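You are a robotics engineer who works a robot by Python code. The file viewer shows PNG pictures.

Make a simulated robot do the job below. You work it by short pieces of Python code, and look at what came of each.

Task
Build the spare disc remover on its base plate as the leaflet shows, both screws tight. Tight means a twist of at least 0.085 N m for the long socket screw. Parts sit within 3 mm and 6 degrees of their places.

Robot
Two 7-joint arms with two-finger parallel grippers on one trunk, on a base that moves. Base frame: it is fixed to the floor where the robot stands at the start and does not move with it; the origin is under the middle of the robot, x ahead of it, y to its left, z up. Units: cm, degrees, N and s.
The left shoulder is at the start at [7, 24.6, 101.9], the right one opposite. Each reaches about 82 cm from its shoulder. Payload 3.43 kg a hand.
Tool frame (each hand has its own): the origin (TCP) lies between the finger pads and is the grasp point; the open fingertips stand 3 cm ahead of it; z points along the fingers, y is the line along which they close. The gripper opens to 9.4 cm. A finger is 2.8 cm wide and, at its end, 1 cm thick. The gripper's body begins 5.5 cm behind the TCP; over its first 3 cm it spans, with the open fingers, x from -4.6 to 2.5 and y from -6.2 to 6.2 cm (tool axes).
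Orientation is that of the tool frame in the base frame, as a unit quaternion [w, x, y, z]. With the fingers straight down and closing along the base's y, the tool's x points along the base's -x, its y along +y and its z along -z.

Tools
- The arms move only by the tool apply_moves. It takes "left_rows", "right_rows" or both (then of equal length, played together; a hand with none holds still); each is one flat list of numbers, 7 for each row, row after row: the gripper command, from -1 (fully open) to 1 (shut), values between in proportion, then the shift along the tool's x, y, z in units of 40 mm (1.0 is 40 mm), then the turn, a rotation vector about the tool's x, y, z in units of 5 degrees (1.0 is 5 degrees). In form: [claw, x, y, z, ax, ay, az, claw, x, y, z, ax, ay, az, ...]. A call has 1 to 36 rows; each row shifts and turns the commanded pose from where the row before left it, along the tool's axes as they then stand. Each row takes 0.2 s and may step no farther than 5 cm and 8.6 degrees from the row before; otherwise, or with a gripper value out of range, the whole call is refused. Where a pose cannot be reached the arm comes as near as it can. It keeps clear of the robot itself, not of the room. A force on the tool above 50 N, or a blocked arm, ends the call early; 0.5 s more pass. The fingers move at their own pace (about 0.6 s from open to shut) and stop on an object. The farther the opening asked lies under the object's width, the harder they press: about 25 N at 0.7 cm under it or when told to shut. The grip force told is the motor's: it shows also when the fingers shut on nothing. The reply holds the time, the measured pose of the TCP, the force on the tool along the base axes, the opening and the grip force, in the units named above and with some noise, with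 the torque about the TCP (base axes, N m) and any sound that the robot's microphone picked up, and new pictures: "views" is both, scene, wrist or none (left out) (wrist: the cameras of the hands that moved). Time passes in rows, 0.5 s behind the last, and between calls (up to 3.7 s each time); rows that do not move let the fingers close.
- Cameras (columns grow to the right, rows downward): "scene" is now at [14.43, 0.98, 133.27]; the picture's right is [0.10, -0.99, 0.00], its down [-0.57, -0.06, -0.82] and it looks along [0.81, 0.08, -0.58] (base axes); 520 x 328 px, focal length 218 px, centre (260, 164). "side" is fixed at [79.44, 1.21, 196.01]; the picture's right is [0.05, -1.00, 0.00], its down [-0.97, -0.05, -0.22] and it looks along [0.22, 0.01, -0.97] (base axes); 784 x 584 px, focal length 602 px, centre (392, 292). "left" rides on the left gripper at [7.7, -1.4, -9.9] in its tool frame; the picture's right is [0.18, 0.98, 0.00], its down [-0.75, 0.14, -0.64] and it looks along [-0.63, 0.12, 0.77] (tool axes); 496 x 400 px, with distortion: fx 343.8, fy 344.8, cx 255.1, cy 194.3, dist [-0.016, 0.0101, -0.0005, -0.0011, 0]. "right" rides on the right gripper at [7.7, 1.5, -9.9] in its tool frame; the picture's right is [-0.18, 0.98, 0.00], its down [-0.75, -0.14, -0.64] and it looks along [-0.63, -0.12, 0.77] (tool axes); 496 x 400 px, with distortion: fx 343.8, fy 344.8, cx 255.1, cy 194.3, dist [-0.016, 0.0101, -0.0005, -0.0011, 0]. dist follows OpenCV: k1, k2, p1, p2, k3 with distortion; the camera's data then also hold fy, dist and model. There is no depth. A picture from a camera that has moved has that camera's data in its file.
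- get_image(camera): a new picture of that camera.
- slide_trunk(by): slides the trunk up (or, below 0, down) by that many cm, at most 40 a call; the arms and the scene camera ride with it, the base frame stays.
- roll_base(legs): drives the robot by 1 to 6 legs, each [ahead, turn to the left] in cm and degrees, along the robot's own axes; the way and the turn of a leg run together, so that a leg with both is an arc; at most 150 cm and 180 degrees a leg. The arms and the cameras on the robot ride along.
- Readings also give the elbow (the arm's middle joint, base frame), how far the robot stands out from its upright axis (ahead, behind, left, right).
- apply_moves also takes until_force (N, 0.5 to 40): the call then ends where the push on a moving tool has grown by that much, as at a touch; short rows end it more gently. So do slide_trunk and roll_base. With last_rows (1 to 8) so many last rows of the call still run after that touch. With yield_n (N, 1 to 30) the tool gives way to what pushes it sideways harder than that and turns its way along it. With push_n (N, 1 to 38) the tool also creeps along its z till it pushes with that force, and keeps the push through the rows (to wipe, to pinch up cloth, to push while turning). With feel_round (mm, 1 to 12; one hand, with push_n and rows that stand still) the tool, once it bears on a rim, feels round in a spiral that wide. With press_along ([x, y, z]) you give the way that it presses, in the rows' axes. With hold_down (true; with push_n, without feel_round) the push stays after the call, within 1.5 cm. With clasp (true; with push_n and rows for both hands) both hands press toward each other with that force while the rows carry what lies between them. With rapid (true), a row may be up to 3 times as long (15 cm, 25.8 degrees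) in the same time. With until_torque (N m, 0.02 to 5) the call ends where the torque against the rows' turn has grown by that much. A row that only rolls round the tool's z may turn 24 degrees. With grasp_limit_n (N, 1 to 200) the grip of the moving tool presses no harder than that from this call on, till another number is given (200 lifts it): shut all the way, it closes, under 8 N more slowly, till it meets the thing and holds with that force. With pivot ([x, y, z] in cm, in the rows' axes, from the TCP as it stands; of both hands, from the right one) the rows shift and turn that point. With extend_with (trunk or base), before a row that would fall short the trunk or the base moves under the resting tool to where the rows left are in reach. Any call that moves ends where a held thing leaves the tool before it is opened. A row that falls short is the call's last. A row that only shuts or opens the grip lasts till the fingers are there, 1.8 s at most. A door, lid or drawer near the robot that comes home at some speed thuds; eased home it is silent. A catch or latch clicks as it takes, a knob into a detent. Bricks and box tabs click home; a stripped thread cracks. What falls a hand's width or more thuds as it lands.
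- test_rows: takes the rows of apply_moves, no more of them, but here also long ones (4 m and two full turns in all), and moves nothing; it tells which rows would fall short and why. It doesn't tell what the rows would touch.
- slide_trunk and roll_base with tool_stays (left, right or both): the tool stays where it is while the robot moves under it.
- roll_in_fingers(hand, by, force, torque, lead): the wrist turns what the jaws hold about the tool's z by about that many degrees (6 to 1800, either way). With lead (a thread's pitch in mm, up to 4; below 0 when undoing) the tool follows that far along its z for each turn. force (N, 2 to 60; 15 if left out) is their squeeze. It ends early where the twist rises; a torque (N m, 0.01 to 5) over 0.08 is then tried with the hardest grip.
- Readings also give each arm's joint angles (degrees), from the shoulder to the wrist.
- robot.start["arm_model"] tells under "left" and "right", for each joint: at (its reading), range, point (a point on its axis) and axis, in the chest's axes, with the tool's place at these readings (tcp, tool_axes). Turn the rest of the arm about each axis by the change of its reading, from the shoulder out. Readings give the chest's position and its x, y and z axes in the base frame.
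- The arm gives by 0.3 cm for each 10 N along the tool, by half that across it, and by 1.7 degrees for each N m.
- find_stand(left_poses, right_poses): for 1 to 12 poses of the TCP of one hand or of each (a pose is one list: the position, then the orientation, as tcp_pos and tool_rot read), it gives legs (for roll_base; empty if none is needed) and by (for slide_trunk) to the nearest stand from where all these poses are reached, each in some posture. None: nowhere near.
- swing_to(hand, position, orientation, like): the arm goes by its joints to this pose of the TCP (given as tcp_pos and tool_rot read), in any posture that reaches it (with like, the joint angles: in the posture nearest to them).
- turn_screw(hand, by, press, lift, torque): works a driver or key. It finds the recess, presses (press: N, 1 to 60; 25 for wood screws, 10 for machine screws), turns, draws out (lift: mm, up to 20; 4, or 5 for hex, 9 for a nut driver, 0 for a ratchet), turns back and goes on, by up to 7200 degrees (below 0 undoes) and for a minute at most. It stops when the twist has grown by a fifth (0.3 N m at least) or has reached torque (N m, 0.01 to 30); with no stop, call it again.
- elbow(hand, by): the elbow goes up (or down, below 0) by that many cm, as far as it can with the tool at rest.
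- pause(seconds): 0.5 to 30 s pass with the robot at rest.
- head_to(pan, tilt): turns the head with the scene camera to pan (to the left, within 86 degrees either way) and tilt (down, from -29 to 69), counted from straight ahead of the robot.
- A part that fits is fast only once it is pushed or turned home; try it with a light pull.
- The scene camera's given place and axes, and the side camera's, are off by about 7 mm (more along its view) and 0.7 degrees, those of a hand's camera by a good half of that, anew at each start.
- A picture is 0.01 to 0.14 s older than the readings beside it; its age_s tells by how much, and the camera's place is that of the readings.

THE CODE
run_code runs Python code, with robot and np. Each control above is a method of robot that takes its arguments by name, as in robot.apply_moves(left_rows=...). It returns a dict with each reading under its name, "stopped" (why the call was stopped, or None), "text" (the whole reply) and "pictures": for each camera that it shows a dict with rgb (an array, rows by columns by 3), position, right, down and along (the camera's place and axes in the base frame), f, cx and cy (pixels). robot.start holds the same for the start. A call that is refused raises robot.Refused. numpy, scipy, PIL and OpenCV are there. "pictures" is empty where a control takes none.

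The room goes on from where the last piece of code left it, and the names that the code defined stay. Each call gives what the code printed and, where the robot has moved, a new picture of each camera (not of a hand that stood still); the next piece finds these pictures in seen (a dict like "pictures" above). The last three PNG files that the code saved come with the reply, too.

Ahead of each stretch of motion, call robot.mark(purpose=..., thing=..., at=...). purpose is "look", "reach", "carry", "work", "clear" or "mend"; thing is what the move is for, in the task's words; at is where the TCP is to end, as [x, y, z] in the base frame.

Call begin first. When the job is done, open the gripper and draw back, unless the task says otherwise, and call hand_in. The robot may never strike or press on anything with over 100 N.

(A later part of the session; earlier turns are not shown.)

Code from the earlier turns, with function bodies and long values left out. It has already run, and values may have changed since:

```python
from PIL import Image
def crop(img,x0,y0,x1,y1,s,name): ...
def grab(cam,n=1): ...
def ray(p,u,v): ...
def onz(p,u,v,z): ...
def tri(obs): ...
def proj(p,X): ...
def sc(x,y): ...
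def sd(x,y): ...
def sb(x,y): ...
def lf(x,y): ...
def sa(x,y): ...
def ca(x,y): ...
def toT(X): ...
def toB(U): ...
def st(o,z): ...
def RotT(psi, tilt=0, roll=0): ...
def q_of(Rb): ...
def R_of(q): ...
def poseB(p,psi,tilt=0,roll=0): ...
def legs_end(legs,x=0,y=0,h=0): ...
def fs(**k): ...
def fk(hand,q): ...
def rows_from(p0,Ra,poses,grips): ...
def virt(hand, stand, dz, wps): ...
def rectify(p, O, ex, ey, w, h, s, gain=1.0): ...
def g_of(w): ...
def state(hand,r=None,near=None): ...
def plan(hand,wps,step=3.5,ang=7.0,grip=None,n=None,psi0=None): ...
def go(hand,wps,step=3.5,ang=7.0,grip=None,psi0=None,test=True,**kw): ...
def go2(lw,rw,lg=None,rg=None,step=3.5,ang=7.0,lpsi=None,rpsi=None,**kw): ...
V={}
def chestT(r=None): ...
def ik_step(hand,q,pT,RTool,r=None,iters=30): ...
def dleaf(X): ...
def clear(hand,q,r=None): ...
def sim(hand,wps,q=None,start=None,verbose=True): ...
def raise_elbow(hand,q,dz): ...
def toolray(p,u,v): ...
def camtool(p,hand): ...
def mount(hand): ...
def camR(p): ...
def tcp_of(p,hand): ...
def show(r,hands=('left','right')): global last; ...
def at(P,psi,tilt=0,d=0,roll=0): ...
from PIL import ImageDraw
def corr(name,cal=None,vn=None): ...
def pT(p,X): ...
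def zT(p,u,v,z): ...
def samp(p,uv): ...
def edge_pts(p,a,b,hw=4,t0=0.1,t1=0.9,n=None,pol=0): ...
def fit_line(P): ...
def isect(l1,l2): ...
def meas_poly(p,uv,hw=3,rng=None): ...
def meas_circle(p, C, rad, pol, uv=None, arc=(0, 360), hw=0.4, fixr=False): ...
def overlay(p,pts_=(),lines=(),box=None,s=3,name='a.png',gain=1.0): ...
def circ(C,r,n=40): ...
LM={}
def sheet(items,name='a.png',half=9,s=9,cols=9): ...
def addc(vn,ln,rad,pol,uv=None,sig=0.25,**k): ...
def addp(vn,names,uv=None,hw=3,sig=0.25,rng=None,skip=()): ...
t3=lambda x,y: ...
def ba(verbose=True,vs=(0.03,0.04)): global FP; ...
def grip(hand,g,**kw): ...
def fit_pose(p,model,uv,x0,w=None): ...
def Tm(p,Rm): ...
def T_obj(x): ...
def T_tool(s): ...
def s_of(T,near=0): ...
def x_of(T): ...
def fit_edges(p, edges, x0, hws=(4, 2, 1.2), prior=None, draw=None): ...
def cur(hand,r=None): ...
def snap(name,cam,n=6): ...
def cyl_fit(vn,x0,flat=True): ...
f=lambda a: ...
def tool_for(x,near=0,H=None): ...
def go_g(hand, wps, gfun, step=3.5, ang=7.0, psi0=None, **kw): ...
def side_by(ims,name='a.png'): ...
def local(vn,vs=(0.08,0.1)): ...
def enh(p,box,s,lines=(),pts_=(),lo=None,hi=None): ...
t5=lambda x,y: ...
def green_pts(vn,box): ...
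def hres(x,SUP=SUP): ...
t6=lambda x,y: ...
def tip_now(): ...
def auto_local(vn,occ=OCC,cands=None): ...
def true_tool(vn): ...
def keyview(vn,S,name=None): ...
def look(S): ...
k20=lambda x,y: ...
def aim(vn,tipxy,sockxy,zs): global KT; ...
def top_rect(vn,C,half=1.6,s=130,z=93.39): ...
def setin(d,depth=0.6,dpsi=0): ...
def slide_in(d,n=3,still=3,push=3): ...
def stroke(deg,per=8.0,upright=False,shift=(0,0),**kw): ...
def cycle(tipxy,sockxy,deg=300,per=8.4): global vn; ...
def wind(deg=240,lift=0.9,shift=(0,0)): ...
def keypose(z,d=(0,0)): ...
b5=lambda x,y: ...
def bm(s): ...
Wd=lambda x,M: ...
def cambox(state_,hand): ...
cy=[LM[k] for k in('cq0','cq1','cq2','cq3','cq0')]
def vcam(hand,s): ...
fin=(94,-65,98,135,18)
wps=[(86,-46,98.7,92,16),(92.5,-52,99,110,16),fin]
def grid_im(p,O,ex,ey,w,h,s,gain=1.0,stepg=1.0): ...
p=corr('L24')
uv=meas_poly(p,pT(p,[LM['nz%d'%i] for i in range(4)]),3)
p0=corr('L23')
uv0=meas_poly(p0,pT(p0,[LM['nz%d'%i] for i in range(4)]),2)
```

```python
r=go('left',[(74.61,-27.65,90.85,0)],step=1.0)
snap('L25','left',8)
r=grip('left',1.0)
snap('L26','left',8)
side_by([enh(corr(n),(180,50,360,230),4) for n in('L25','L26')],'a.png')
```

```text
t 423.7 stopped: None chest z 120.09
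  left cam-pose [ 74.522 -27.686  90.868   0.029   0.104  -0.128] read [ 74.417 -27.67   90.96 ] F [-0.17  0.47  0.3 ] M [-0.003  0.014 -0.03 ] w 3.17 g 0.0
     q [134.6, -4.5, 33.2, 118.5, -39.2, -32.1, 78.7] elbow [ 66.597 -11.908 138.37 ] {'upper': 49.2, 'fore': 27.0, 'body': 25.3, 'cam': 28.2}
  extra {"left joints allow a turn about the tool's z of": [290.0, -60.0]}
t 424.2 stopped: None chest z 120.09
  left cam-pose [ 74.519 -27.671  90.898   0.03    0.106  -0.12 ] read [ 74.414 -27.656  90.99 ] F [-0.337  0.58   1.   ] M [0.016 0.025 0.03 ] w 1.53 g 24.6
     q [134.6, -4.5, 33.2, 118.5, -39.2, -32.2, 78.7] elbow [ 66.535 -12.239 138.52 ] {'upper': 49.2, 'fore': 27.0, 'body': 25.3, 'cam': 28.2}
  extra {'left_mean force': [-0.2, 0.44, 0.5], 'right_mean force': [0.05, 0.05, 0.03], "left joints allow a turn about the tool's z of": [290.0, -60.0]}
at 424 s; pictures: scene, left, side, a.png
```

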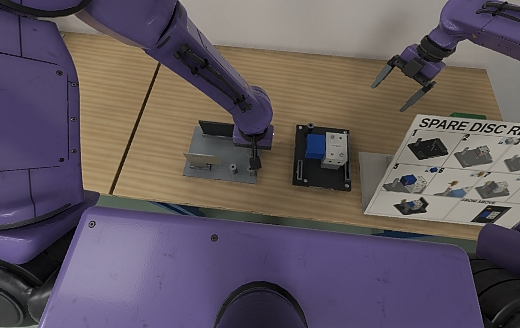

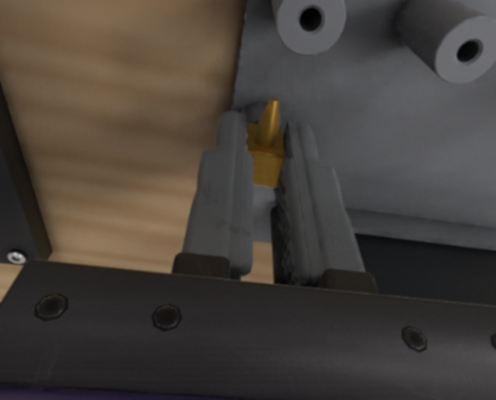

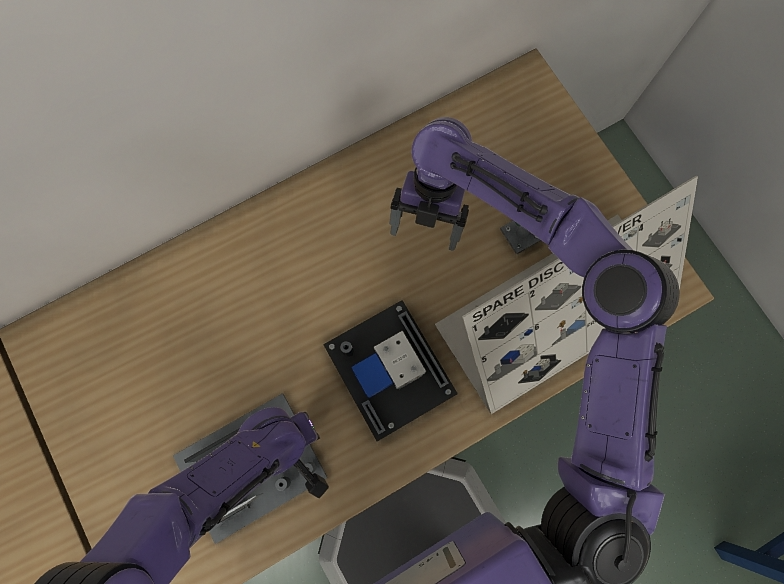

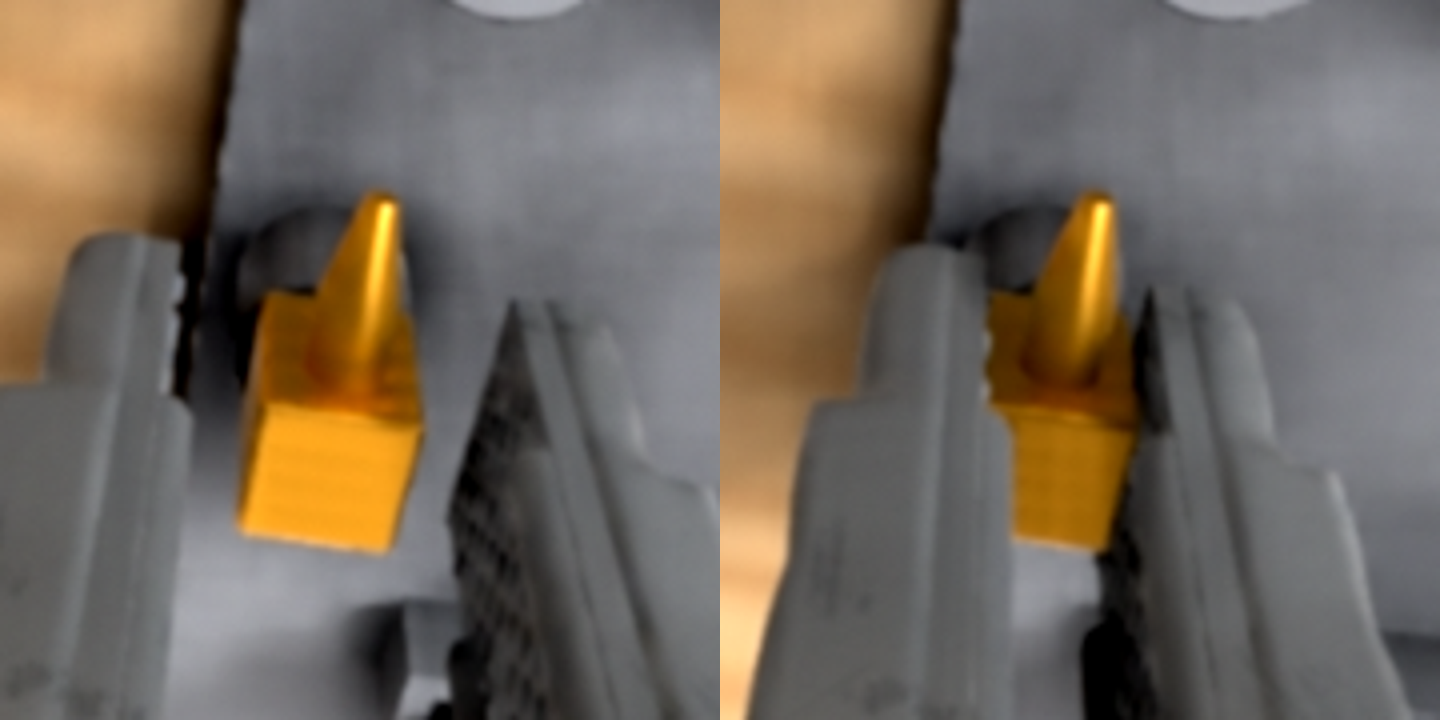

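```python
p=corr('L25');NZ=[[74.61+a*.79,-27.65+b*.79,89.6] for a,b in((-1,1),(1,1),(1,-1),(-1,-1))]
uv=meas_poly(p,pT(p,NZ),3);Q=np.array([zT(p,*q,89.6) for q in uv]);print(Q,Q.mean(0),V['L25']['state'])
offx=Q.mean(0)[0]-V['L25']['state'][0];print('ahead of tcp',offx)
s=state('left')
tgt=(83.66,-43.06+offx,98.0,-90)
wps=[(s[0],s[1],93.6,0),(76,-30,97,-15),(82.5,-40,99,-78),tgt]
sim('left',wps)
robot.mark(purpose='carry',thing='brass nozzle',at=list(toB([tgt[0],tgt[1],95.43])))
r=go('left',[(s[0],s[1],93.3,0)],step=0.8,until_force=12)
if not r['stopped']:
    r=go('left',[(s[0]+.2,s[1]-.3,95,-3)]+wps[1:],step=3.0,psi0=0)
    snap('L27','left',10);snap('R67','right',10)
    side_by([enh(corr('L27'),(180,10,360,200),4),enh(corr('R67'),(160,200,280,300),6)],'a.png')
```

```text
[[ 73.76  -26.926  89.6  ]
 [ 75.344 -26.915  89.6  ]
 [ 75.342 -28.399  89.6  ]
 [ 73.752 -28.38   89.6  ]] [ 74.55  -27.655  89.6  ] [ 74.522 -27.686  90.868   0.029   0.104  -0.128]
ahead of tcp 0.02763023804844522
(np.float64(74.51921360758172), np.float64(-27.67077830079928), 93.6, 0) q [138.  -1.  35. 120. -36. -37.  78.] elbow [ 65.5 -10.4 139.9] {'upper': 51.1, 'fore': 27.0, 'body': 25.3, 'cam': 28.4} min 25.3 err 0.0000
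(76, -30, 97, -15) q [137.   3.  42. 115. -35. -48.  68.] elbow [ 65.8  -8.5 139.7] {'upper': 52.0, 'fore': 24.9, 'body': 22.4, 'cam': 28.5} min 22.4 err 0.0000
(82.5, -40, 99, -78) q [116.  -2.  59.  86. -37. -75.  15.] elbow [ 70.9 -11.6 131.6] {'upper': 46.1, 'fore': 16.5, 'body': 13.7, 'cam': 25.6} min 13.7 err 0.0000
(83.66, np.float64(-43.03236976195156), 98.0, -90) q [111.  -7.  61.  77. -38. -79.   4.] elbow [ 71.5 -14.1 128.9] {'upper': 42.7, 'fore': 13.9, 'body': 12.1, 'cam': 23.7} min 12.1 err 0.0000
t 425.8 stopped: None chest z 120.09
  left cam-pose [ 74.493 -27.585  93.269  -0.007   0.025  -0.116] read [ 74.488 -27.525  93.32 ] F [ 0.946 -0.382 -0.6  ] M [-0.     0.036  0.02 ] w 1.53 g 25.4
     q [137.9, -1.7, 35.0, 120.0, -36.2, -35.9, 77.9] elbow [ 65.785 -10.777 139.78 ] {'upper': 50.9, 'fore': 27.1, 'body': 25.4, 'cam': 28.4}
  extra {"left joints allow a turn about the tool's z of": [290.0, -70.0]}
t 429.3 stopped: None chest z 120.17
  left cam-pose [ 83.623 -43.108  97.892 -90.111  -0.095   0.104] read [ 83.59  -43.195  97.86 ] F [ 0.387  0.225 -0.6  ] M [-0.017  0.011 -0.02 ] w 1.53 g 25.5
     q [111.2, -7.4, 60.8, 77.2, -37.9, -78.3, 4.0] elbow [ 71.448 -14.341 128.83 ] {'upper': 42.6, 'fore': 13.8, 'body': 12.0, 'cam': 23.6}
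  extra {"left joints allow a turn about the tool's z of": [200.0, -100.0]}
at 429 s; pictures: scene, left, side, a.png
```

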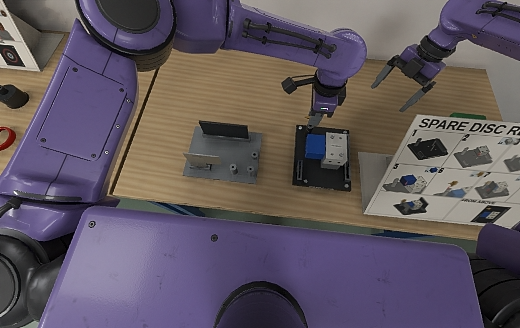

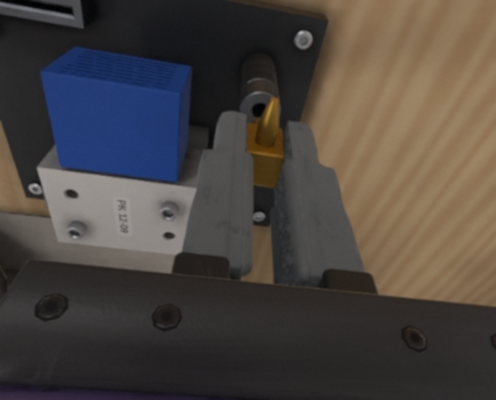

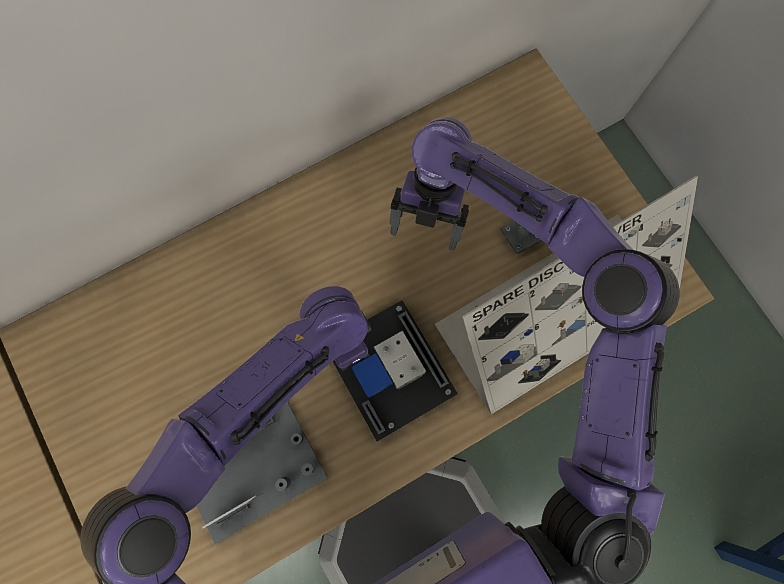

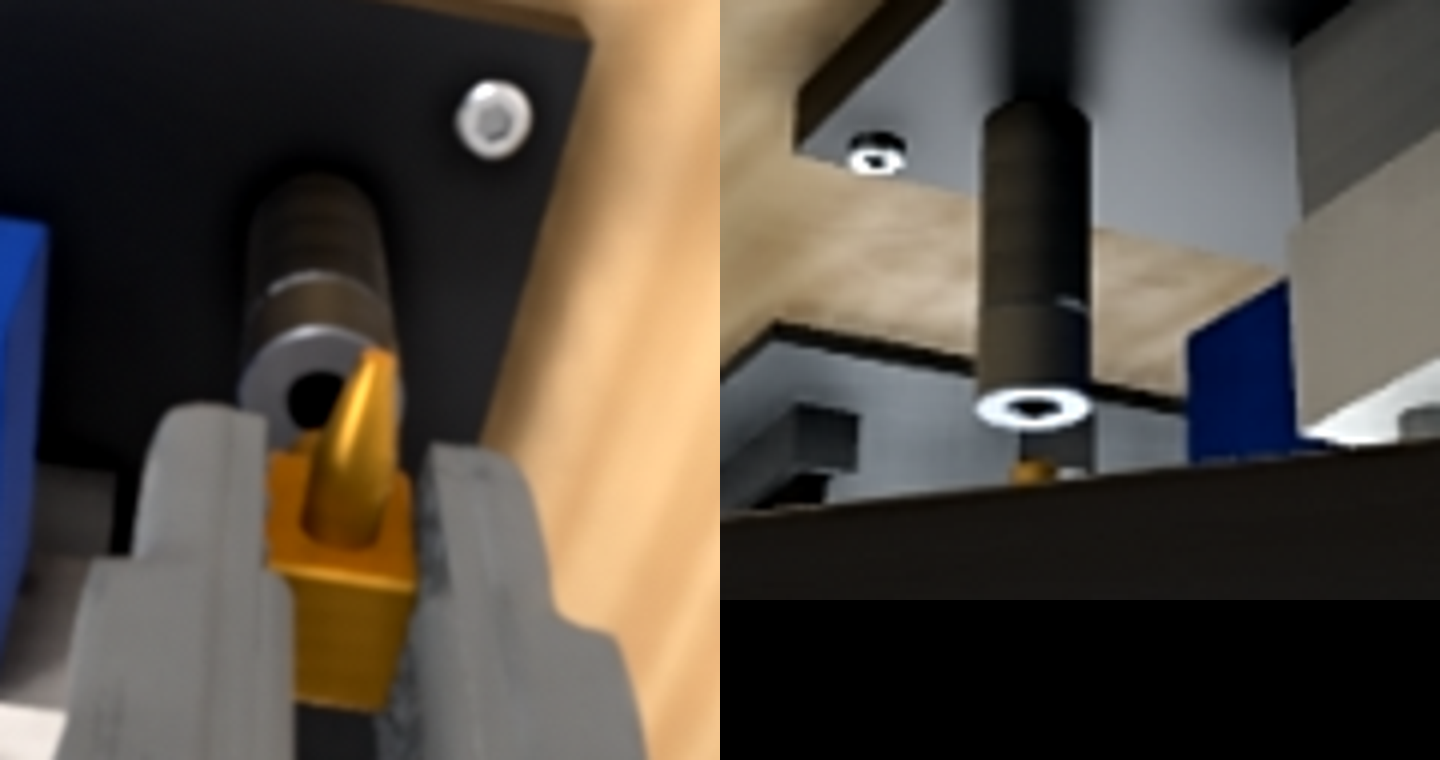

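```python
p=corr('L27')
print(meas_circle(p,LM['post'],1.0,0,arc=(70,190),hw=0.2,fixr=True))
for n,rad,pol in(('bBL',.49,-1),('k1',.33,1),('k3',.33,1),('bFR',.49,-1)):
    q,C,rr=meas_circle(p,LM[n],rad,pol);print(n,(C-LM[n])[:2],rr)
s=V['L27']['state'];C0=np.array([s[0],s[1]-offx,0]);zb=s[2]-(90.88-87.45)
pr=corr('R67')
q,Cp,rr=meas_circle(pr,LM['post'],1.0,-1,hw=0.3);print('post in R',Cp,rr)
body=lambda z:[C0+[a*.79,b*.79,z] for a,b in((-1,1),(1,1),(1,-1),(-1,-1),(-1,1))]
L=lambda c:[pT(c,circ(LM['post'],1.0)),pT(c,circ(LM['post'],.4)),pT(c,circ(C0+[0,0,zb-1.4],.38)),pT(c,body(zb)),pT(c,body(zb+2.15))]
side_by([enh(p,(225,80,305,195),8,L(p)),enh(pr,(185,240,245,295),12,L(pr))],'a.png')
cam=toT(pr['position']);d=(LM['post']-cam);d[2]=0;d/=np.linalg.norm(d);e=np.array([d[1],-d[0],0]);print('lateral axis',e)
im=Image.fromarray(rectify(pr,LM['post']-2*e+[0,0,2.5],e,(0,0,-1),4,5,150,1.5));dd=ImageDraw.Draw(im);dd.line([300,0,300,750],fill=(0,255,0));im.save('b.png')
```

```text
(array([259.702, 110.378]), array([ 83.619, -42.948,  92.003]), 1.0)
bBL [-0.048  0.084] 0.5059264062919084
k1 [0.042 0.112] 0.2944636463189979
k3 [0.004 0.148] 0.2993485206630762
bFR [-0.021  0.058] 0.5038861902124998
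post in R [ 83.546 -43.004  92.003] 0.9781848458967837
lateral axis [0.88  0.476 0.   ]
at 429 s; pictures: a.png, b.png
```

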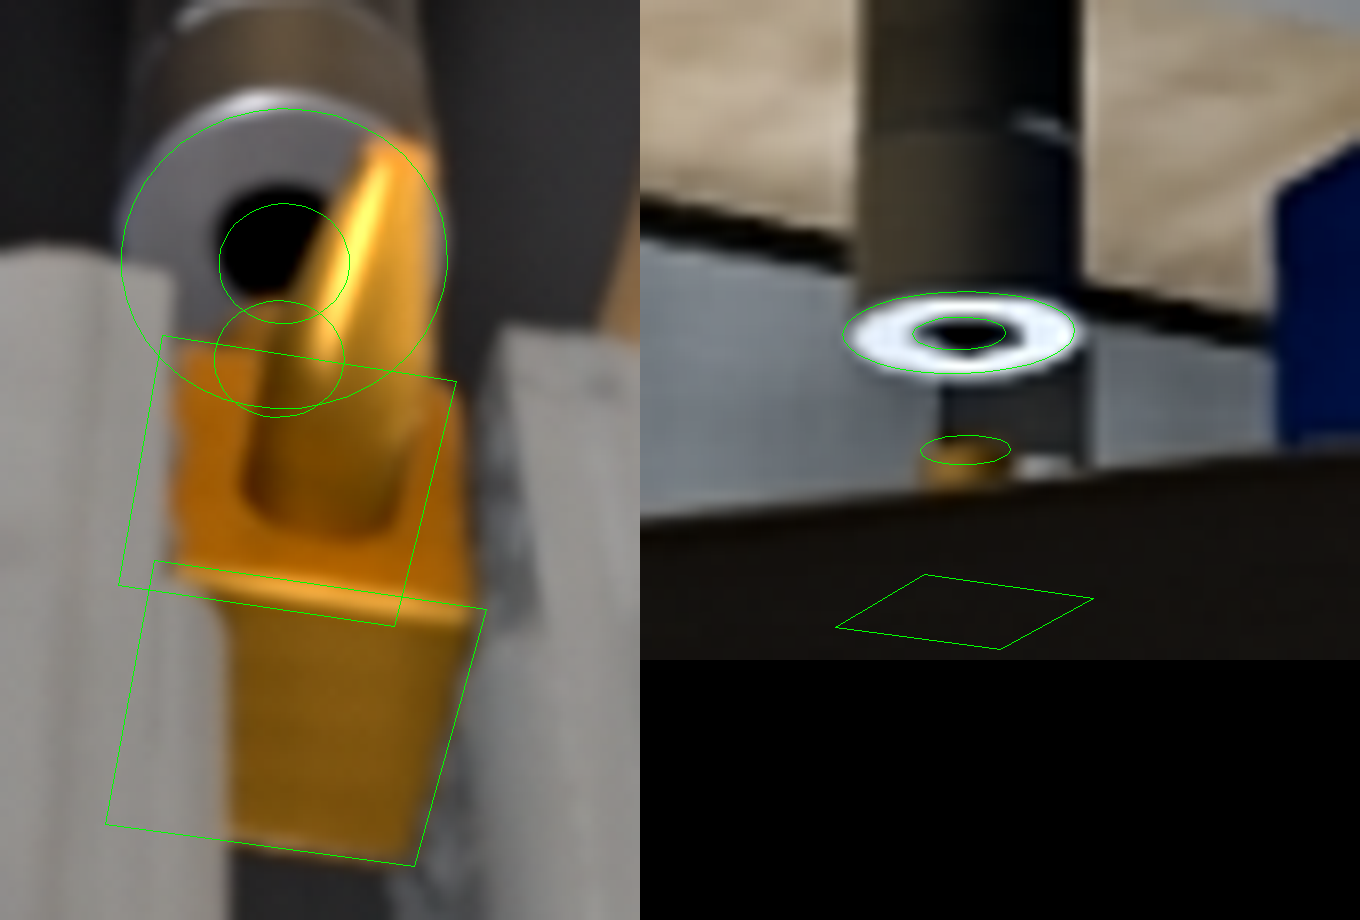

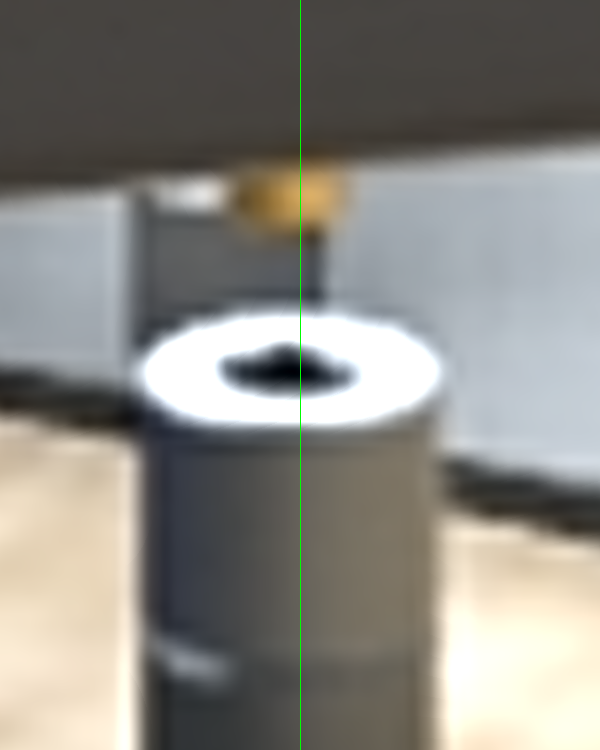

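```python
s=state('left');u_,v_=s[0]-0.05,s[1]+0.12
r=go('left',[(u_,v_,97.2,-90,s[4],s[5]),(u_,v_,95.3,-90,s[4],s[5])],step=0.25,until_force=6)
print(r['text'].split('\n')[-1])
snap('L28','left',8);snap('R68','right',8)
side_by([enh(corr('L28'),(180,10,360,200),4),enh(corr('R68'),(160,200,280,300),6)],'a.png')
```

```text
t 432.0 stopped: stopped in row 11 (left hand): the force on the tool changed by as much as was asked; the commanded pose now lies on the row's line, as far along as the tool got chest z 120.14
  left cam-pose [ 83.552 -43.04   96.054 -90.     -0.171  -0.003] read [ 83.492 -43.071  96.15 ] F [ 0.497  0.392 -3.4  ] M [-0.003  0.014 -0.01 ] w 1.53 g 25.5
     q [109.0, -7.8, 60.0, 76.8, -40.0, -76.8, 4.0] elbow [ 71.466 -14.532 127.76 ] {'upper': 41.9, 'fore': 13.2, 'body': 12.1, 'cam': 23.8}
  extra {"left joints allow a turn about the tool's z of": [200.0, -100.0], 'stopped in row 11 (left hand)': "the force on the tool changed by as much as was asked; the commanded pose now lies on the row's line, as far along as the tool got"}
stopped in row 11 (left hand): the force on the tool changed by as much as was asked; the commanded pose now lies on the row's line, as far along as the tool got
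at 432 s; pictures: scene, left, side, a.png
```

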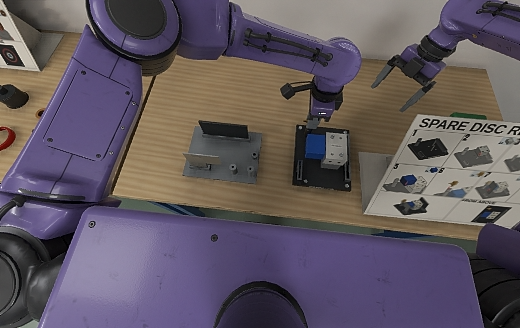

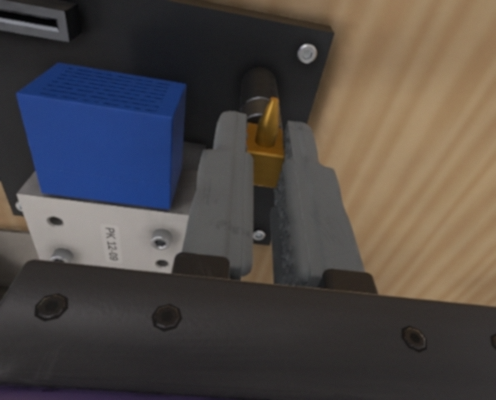

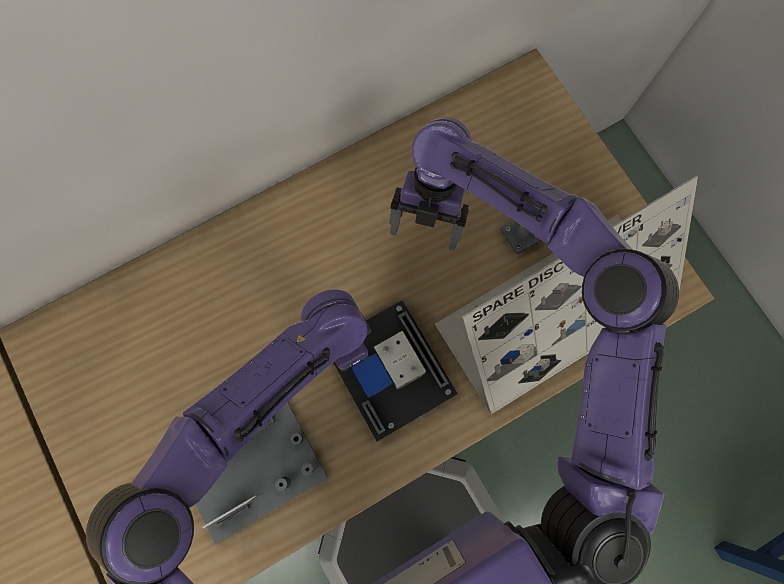

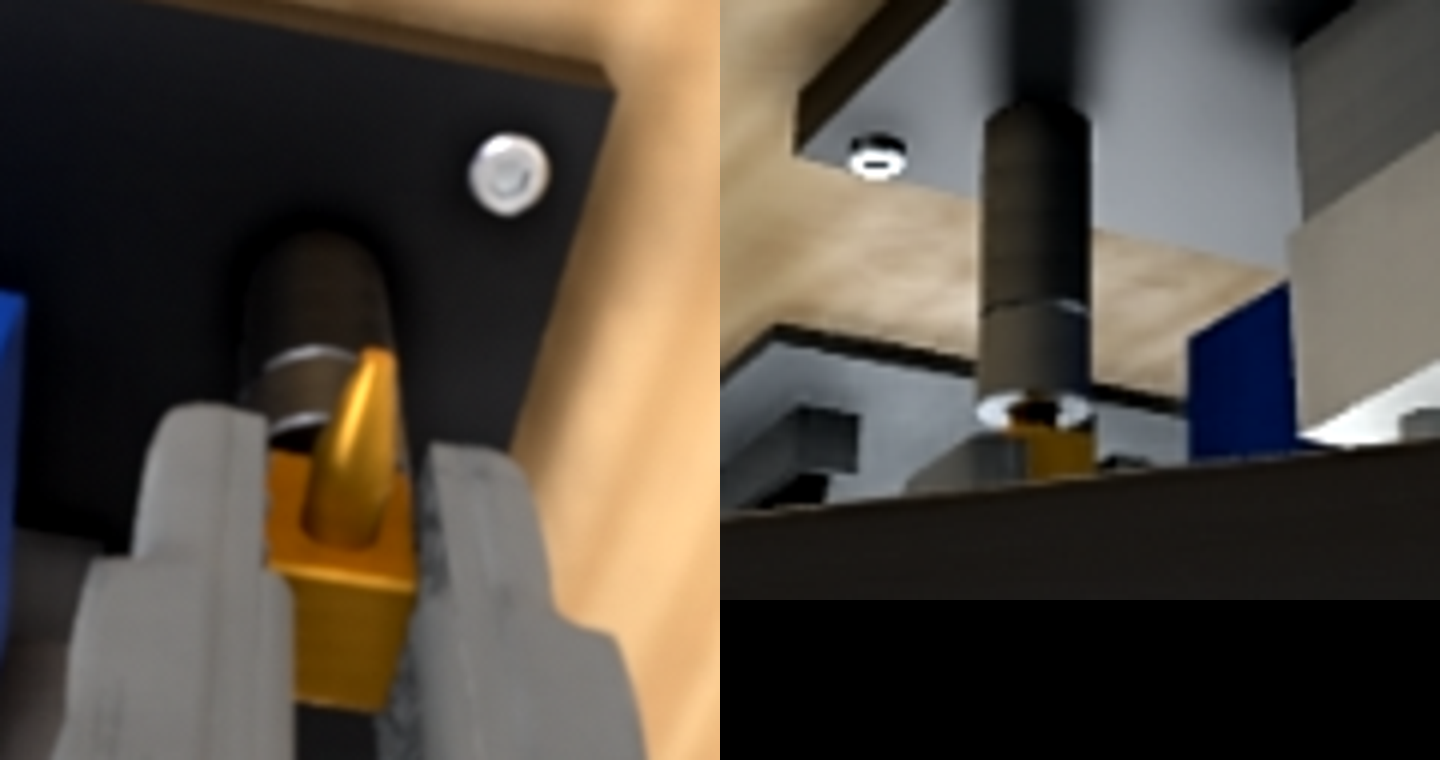

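```python
s=state('left')
robot.mark(purpose='work',thing='brass nozzle',at=list(toB([s[0],s[1],95.43])))
r=go('left',[(s[0],s[1],s[2]-1.4,s[3],s[4],s[5])],step=0.14,until_force=27)
print(r['text'].split('\n')[-1])
snap('L29','left',8);snap('R69','right',8)
side_by([enh(corr('L29'),(180,10,360,200),4),enh(corr('R69'),(160,200,280,300),6)],'a.png')
```

```text
t 434.6 stopped: None chest z 120.18
  left cam-pose [ 83.69  -43.033  95.494 -90.029  -0.041   0.267] read [ 83.68  -43.039  95.49 ] F [-0.253  0.525 16.9  ] M [ 0.047  0.053 -0.02 ] w 1.53 g 24.2
     q [108.5, -8.1, 59.4, 76.4, -40.6, -75.9, 3.6] elbow [ 71.825 -14.732 127.79 ] {'upper': 41.9, 'fore': 13.3, 'body': 12.4, 'cam': 24.0}
  extra {"left joints allow a turn about the tool's z of": [190.0, -100.0], 'heard': 'snap'}
heard: snap
at 435 s; pictures: scene, left, side, a.png
```

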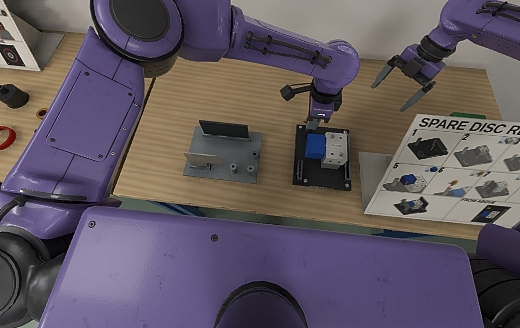

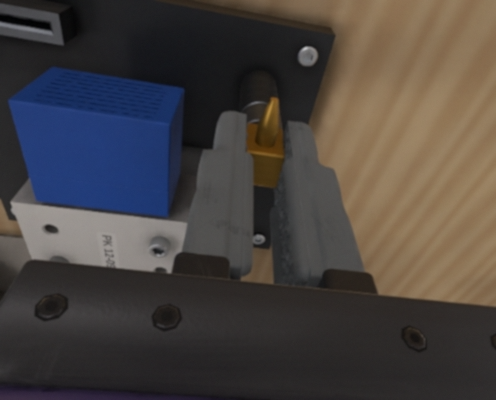

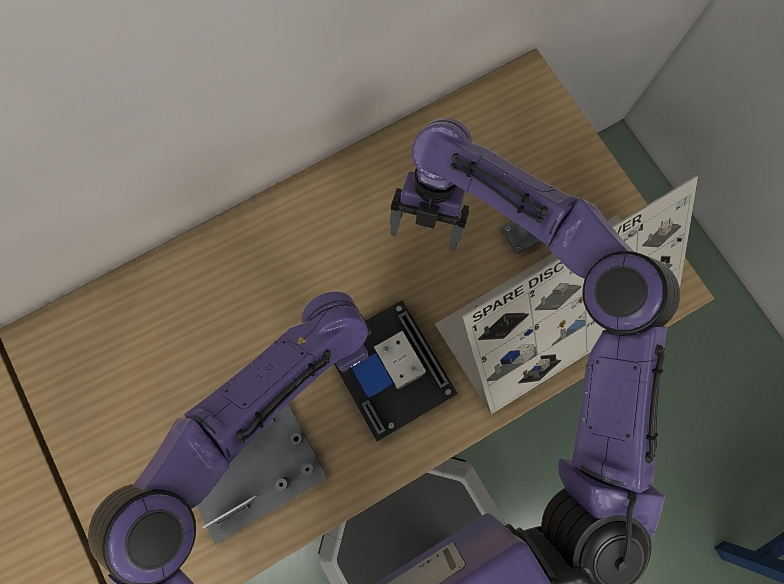

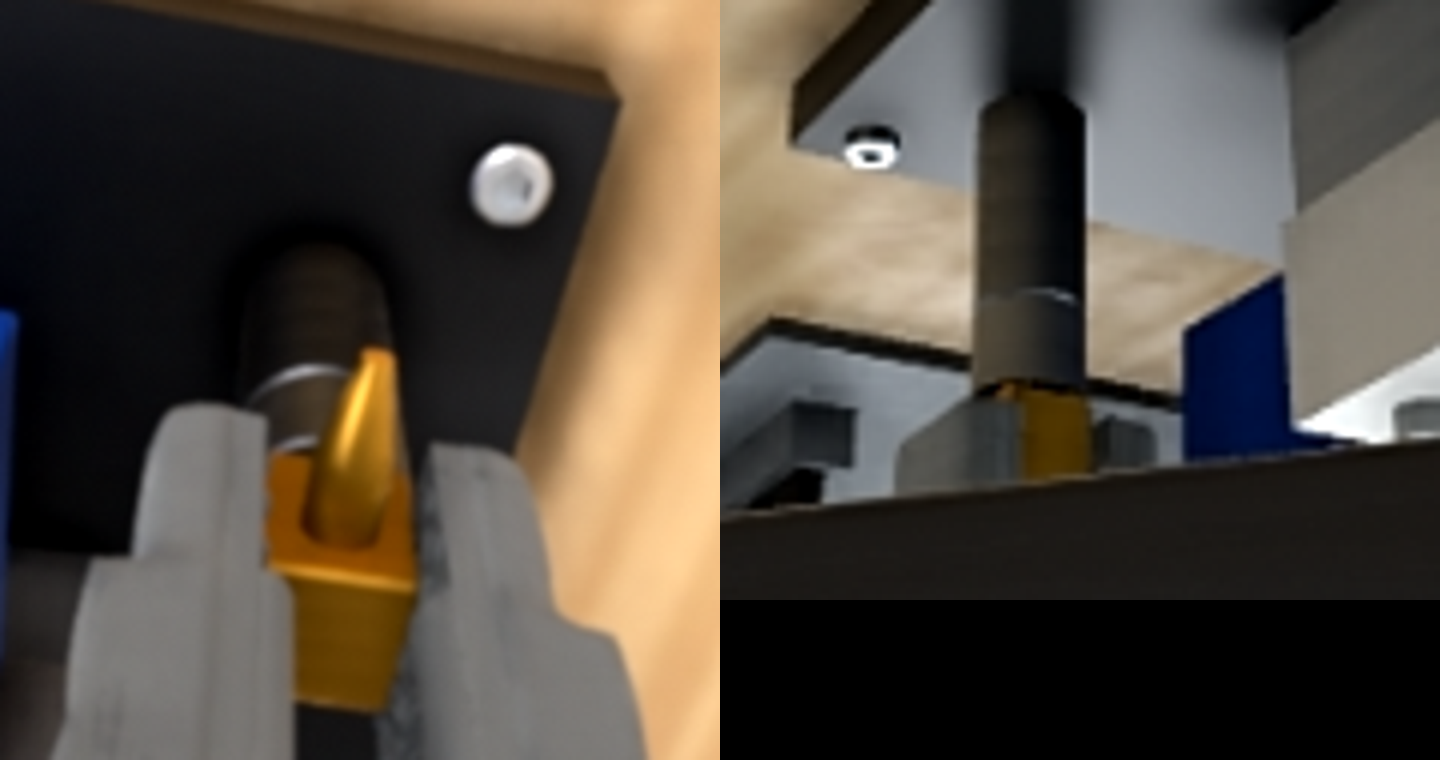

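```python
r=robot.apply_moves(left_rows=[1,0,0,-0.055,0,0,0]*4,until_force=21);show(r,('left',))
print(r['text'].split('\n')[-1])
snap('L30','left',8);snap('R70','right',8)
side_by([enh(corr('L30'),(180,10,360,200),4),enh(corr('R70'),(160,200,280,300),6)],'a.png')
```

```text
t 435.7 stopped: None chest z 120.11
  left cam-pose [ 83.7   -43.022  95.442 -90.183  -0.143   0.039] read [ 83.697 -43.05   95.49 ] F [-0.7    0.938  0.4  ] M [0.041 0.045 0.   ] w 1.53 g 24.7
     q [108.8, -8.1, 59.3, 76.7, -40.3, -75.9, 3.6] elbow [ 71.452 -14.535 127.7  ] {'upper': 41.7, 'fore': 13.2, 'body': 12.3, 'cam': 23.9}
  extra {"left joints allow a turn about the tool's z of": [200.0, -100.0]}
head pan, tilt: [6.0, 68.7]
at 436 s; pictures: scene, side, a.png
```

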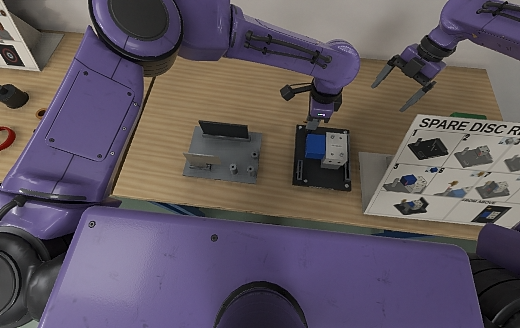

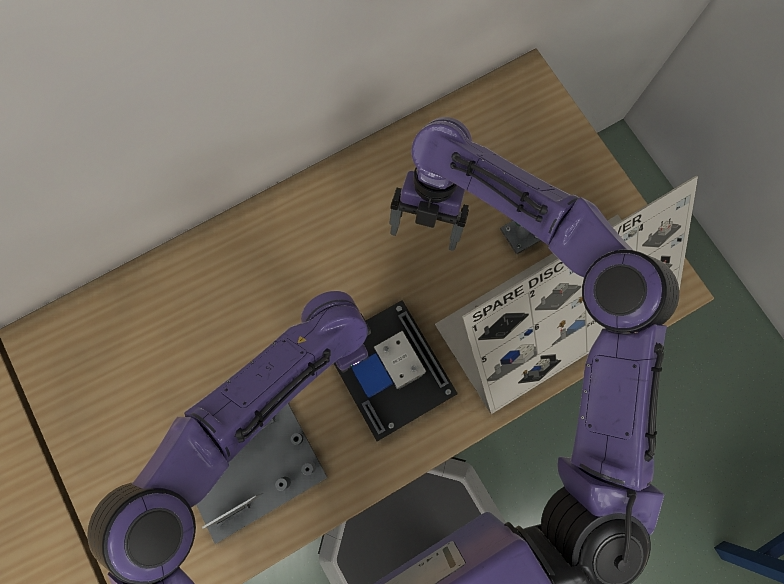

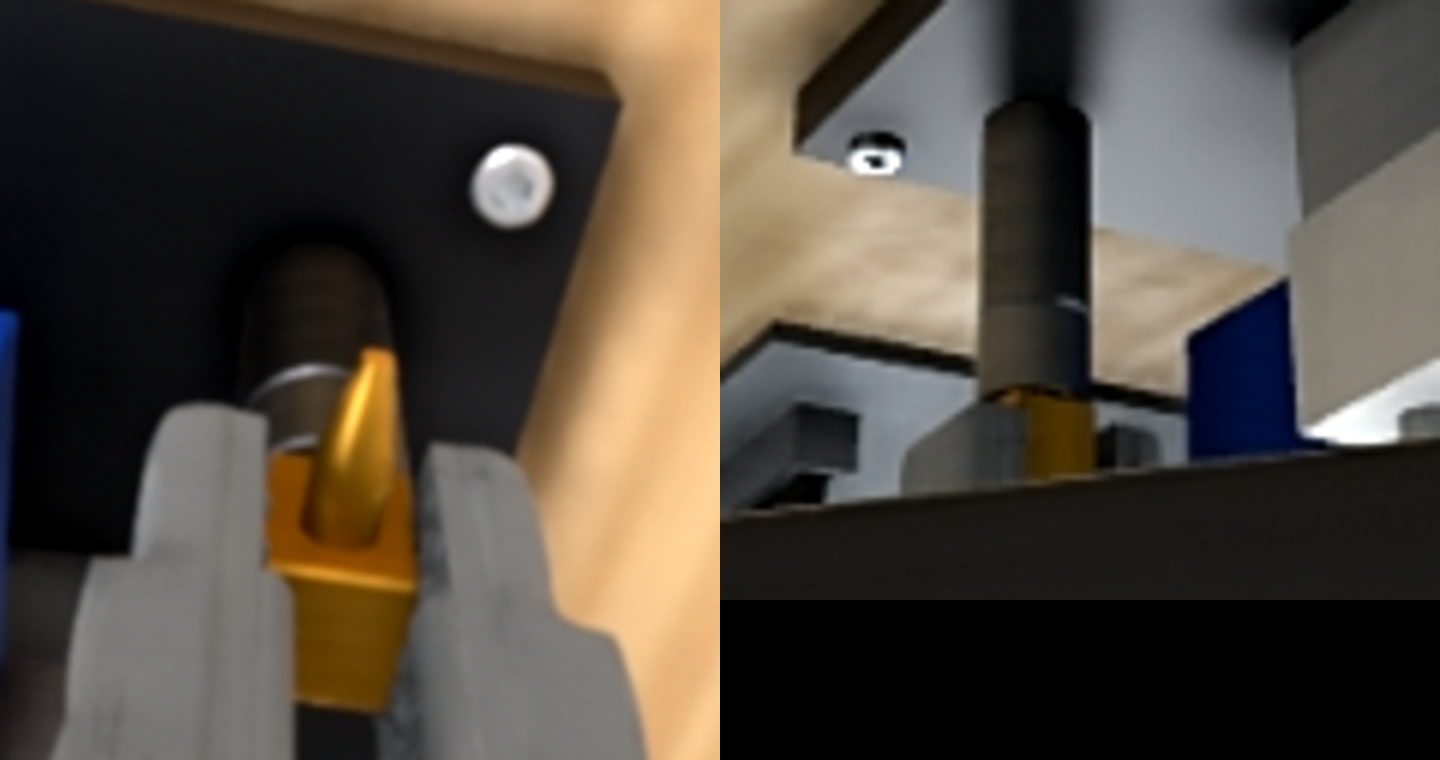

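```python
r=robot.apply_moves(left_rows=[1,0,0,-0.02,0,0,0]*2+[1,0,0,0,0,0,0]*2,until_force=6);show(r,('left',))
snap('L31','left',8)
# blue top by triangulation, with local correction from the base plate's landmarks
OCL=np.array([[170,260],[200,150],[215,108],[285,92],[315,120],[340,170],[380,290],[496,300],[496,400],[0,400],[0,255]],np.float32)
for vn in('L27','L28','L30'): auto_local(vn,OCL,[('k1',.30,1,.4),('k3',.30,1,.4),('bBL',.49,-1,.3),('bFR',.49,-1,.3)])
BT=[(74.2,-46.95,93.4),(80.0,-46.95,93.4),(80.0,-42.2,93.4),(74.2,-42.2,93.4)]
ims=[]
for vn,box,sc in(('L27',(0,0,230,260),3),('L30',(0,0,230,260),3)):
    p=corr(vn);ims.append(enh(p,box,sc,[pT(p,BT+BT[:1]),pT(p,cy),pT(p,[(74.2,-42.2,93.4),(74.2,-42.2,89.9),(80,-42.2,89.9),(80,-42.2,93.4)])]))
side_by(ims,'a.png')
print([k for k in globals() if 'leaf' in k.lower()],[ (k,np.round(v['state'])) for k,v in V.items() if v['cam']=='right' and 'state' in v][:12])
```

```text
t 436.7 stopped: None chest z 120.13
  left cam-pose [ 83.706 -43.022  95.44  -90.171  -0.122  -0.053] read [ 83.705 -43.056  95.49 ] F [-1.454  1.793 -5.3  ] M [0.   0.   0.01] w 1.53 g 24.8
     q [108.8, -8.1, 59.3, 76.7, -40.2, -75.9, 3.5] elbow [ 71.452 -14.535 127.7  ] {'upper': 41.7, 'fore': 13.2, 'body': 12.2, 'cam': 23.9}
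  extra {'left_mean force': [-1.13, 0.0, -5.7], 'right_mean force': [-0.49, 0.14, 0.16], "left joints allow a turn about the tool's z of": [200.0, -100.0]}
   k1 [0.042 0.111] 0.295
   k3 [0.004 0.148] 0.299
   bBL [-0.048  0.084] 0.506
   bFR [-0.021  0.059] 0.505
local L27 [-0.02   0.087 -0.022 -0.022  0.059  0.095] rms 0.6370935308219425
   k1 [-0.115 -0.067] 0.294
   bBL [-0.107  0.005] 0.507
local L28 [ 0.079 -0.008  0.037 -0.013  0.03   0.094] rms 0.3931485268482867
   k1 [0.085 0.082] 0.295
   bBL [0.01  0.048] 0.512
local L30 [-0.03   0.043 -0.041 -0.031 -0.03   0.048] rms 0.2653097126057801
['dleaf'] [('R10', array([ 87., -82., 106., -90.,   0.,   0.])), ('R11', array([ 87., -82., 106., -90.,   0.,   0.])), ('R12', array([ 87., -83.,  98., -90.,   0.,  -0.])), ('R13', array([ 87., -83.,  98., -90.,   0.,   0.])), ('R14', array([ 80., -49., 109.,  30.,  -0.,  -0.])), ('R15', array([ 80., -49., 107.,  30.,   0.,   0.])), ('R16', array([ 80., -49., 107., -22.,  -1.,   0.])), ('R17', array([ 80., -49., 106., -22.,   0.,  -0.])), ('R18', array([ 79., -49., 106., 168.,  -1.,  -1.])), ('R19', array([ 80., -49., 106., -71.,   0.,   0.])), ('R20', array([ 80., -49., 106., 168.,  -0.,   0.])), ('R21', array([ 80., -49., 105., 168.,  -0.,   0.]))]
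at 437 s; pictures: scene, side, a.png
```

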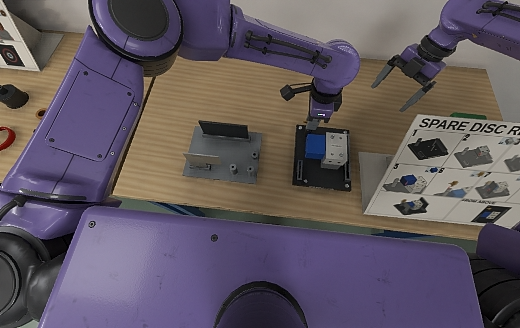

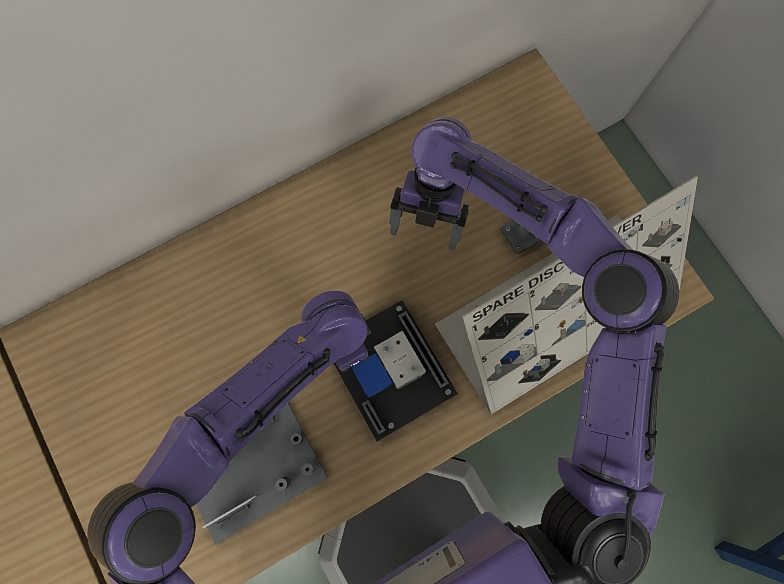

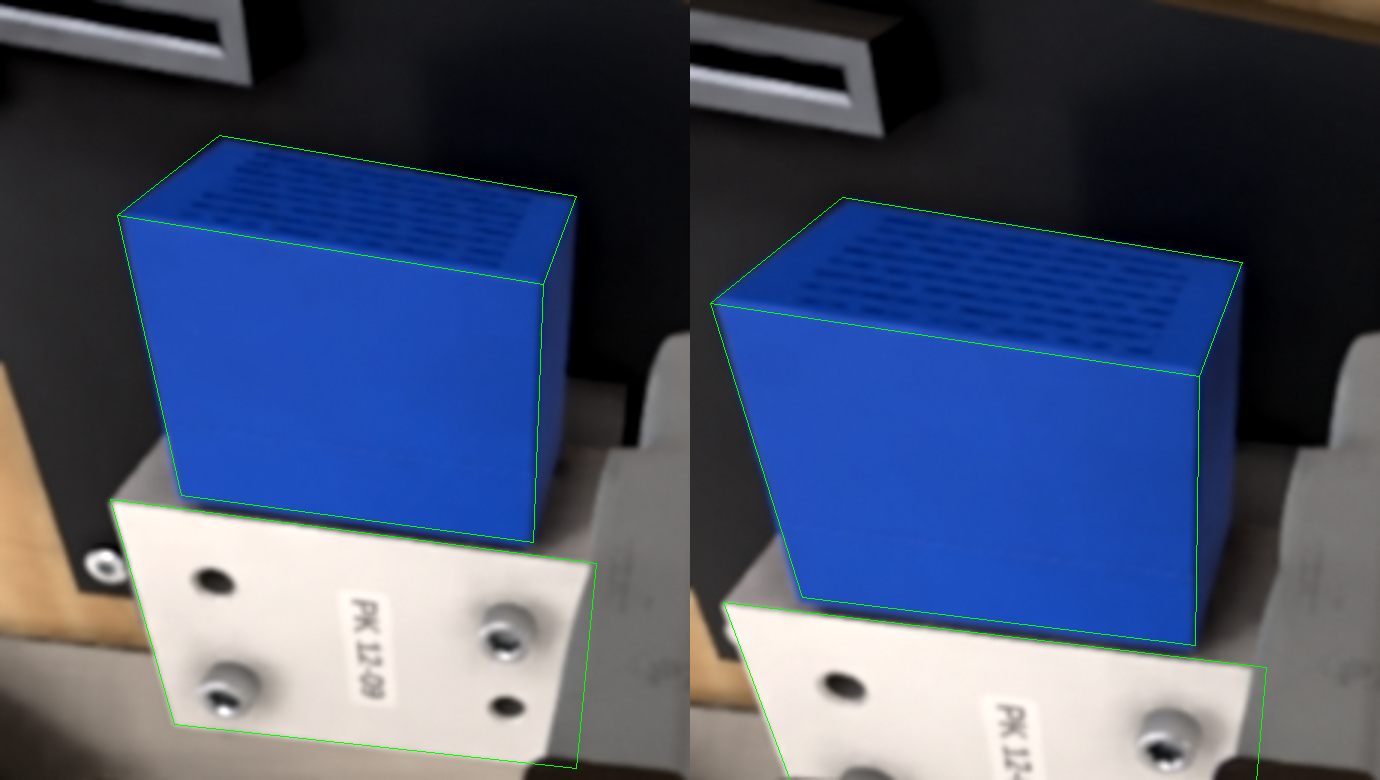

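```python
snap('C12','scene',12)
print([(k,v['cam']) for k,v in V.items() if v['cam'] in('scene',)])
import os;print(os.listdir('.'))
side_by([grid_im(corr('C12'),(69.25,-6,98),(0,-1,0),(0,0,-1),16,14,40,1.4),grid_im(corr('C12'),(79.85,-9,98),(0,-1,0),(0,0,-1),19,14,40,1.6)],'a.png')
side_by([grid_im(corr('S0'),(84,-6,86.9),(0,-1,0),(-1,0,0),24,19,45,1.5)],'b.png')
side_by([grid_im(corr('S11'),(88,-38,87.8),(0,-1,0),(-1,0,0),20,22,45,1.8)],'c.png')
```

```text
[('C2', 'scene'), ('C3', 'scene'), ('C0', 'scene'), ('C4', 'scene'), ('C5', 'scene'), ('C6', 'scene'), ('C7', 'scene'), ('C8', 'scene'), ('C9', 'scene'), ('C10', 'scene'), ('C11', 'scene'), ('C12', 'scene')]
['now.json', '.link', '.new', 'a.png', '.mark', 'c.png', '.shown', 'printed.txt', 'pics', 'b.png']
at 437 s; pictures: a.png, b.png, c.png
```

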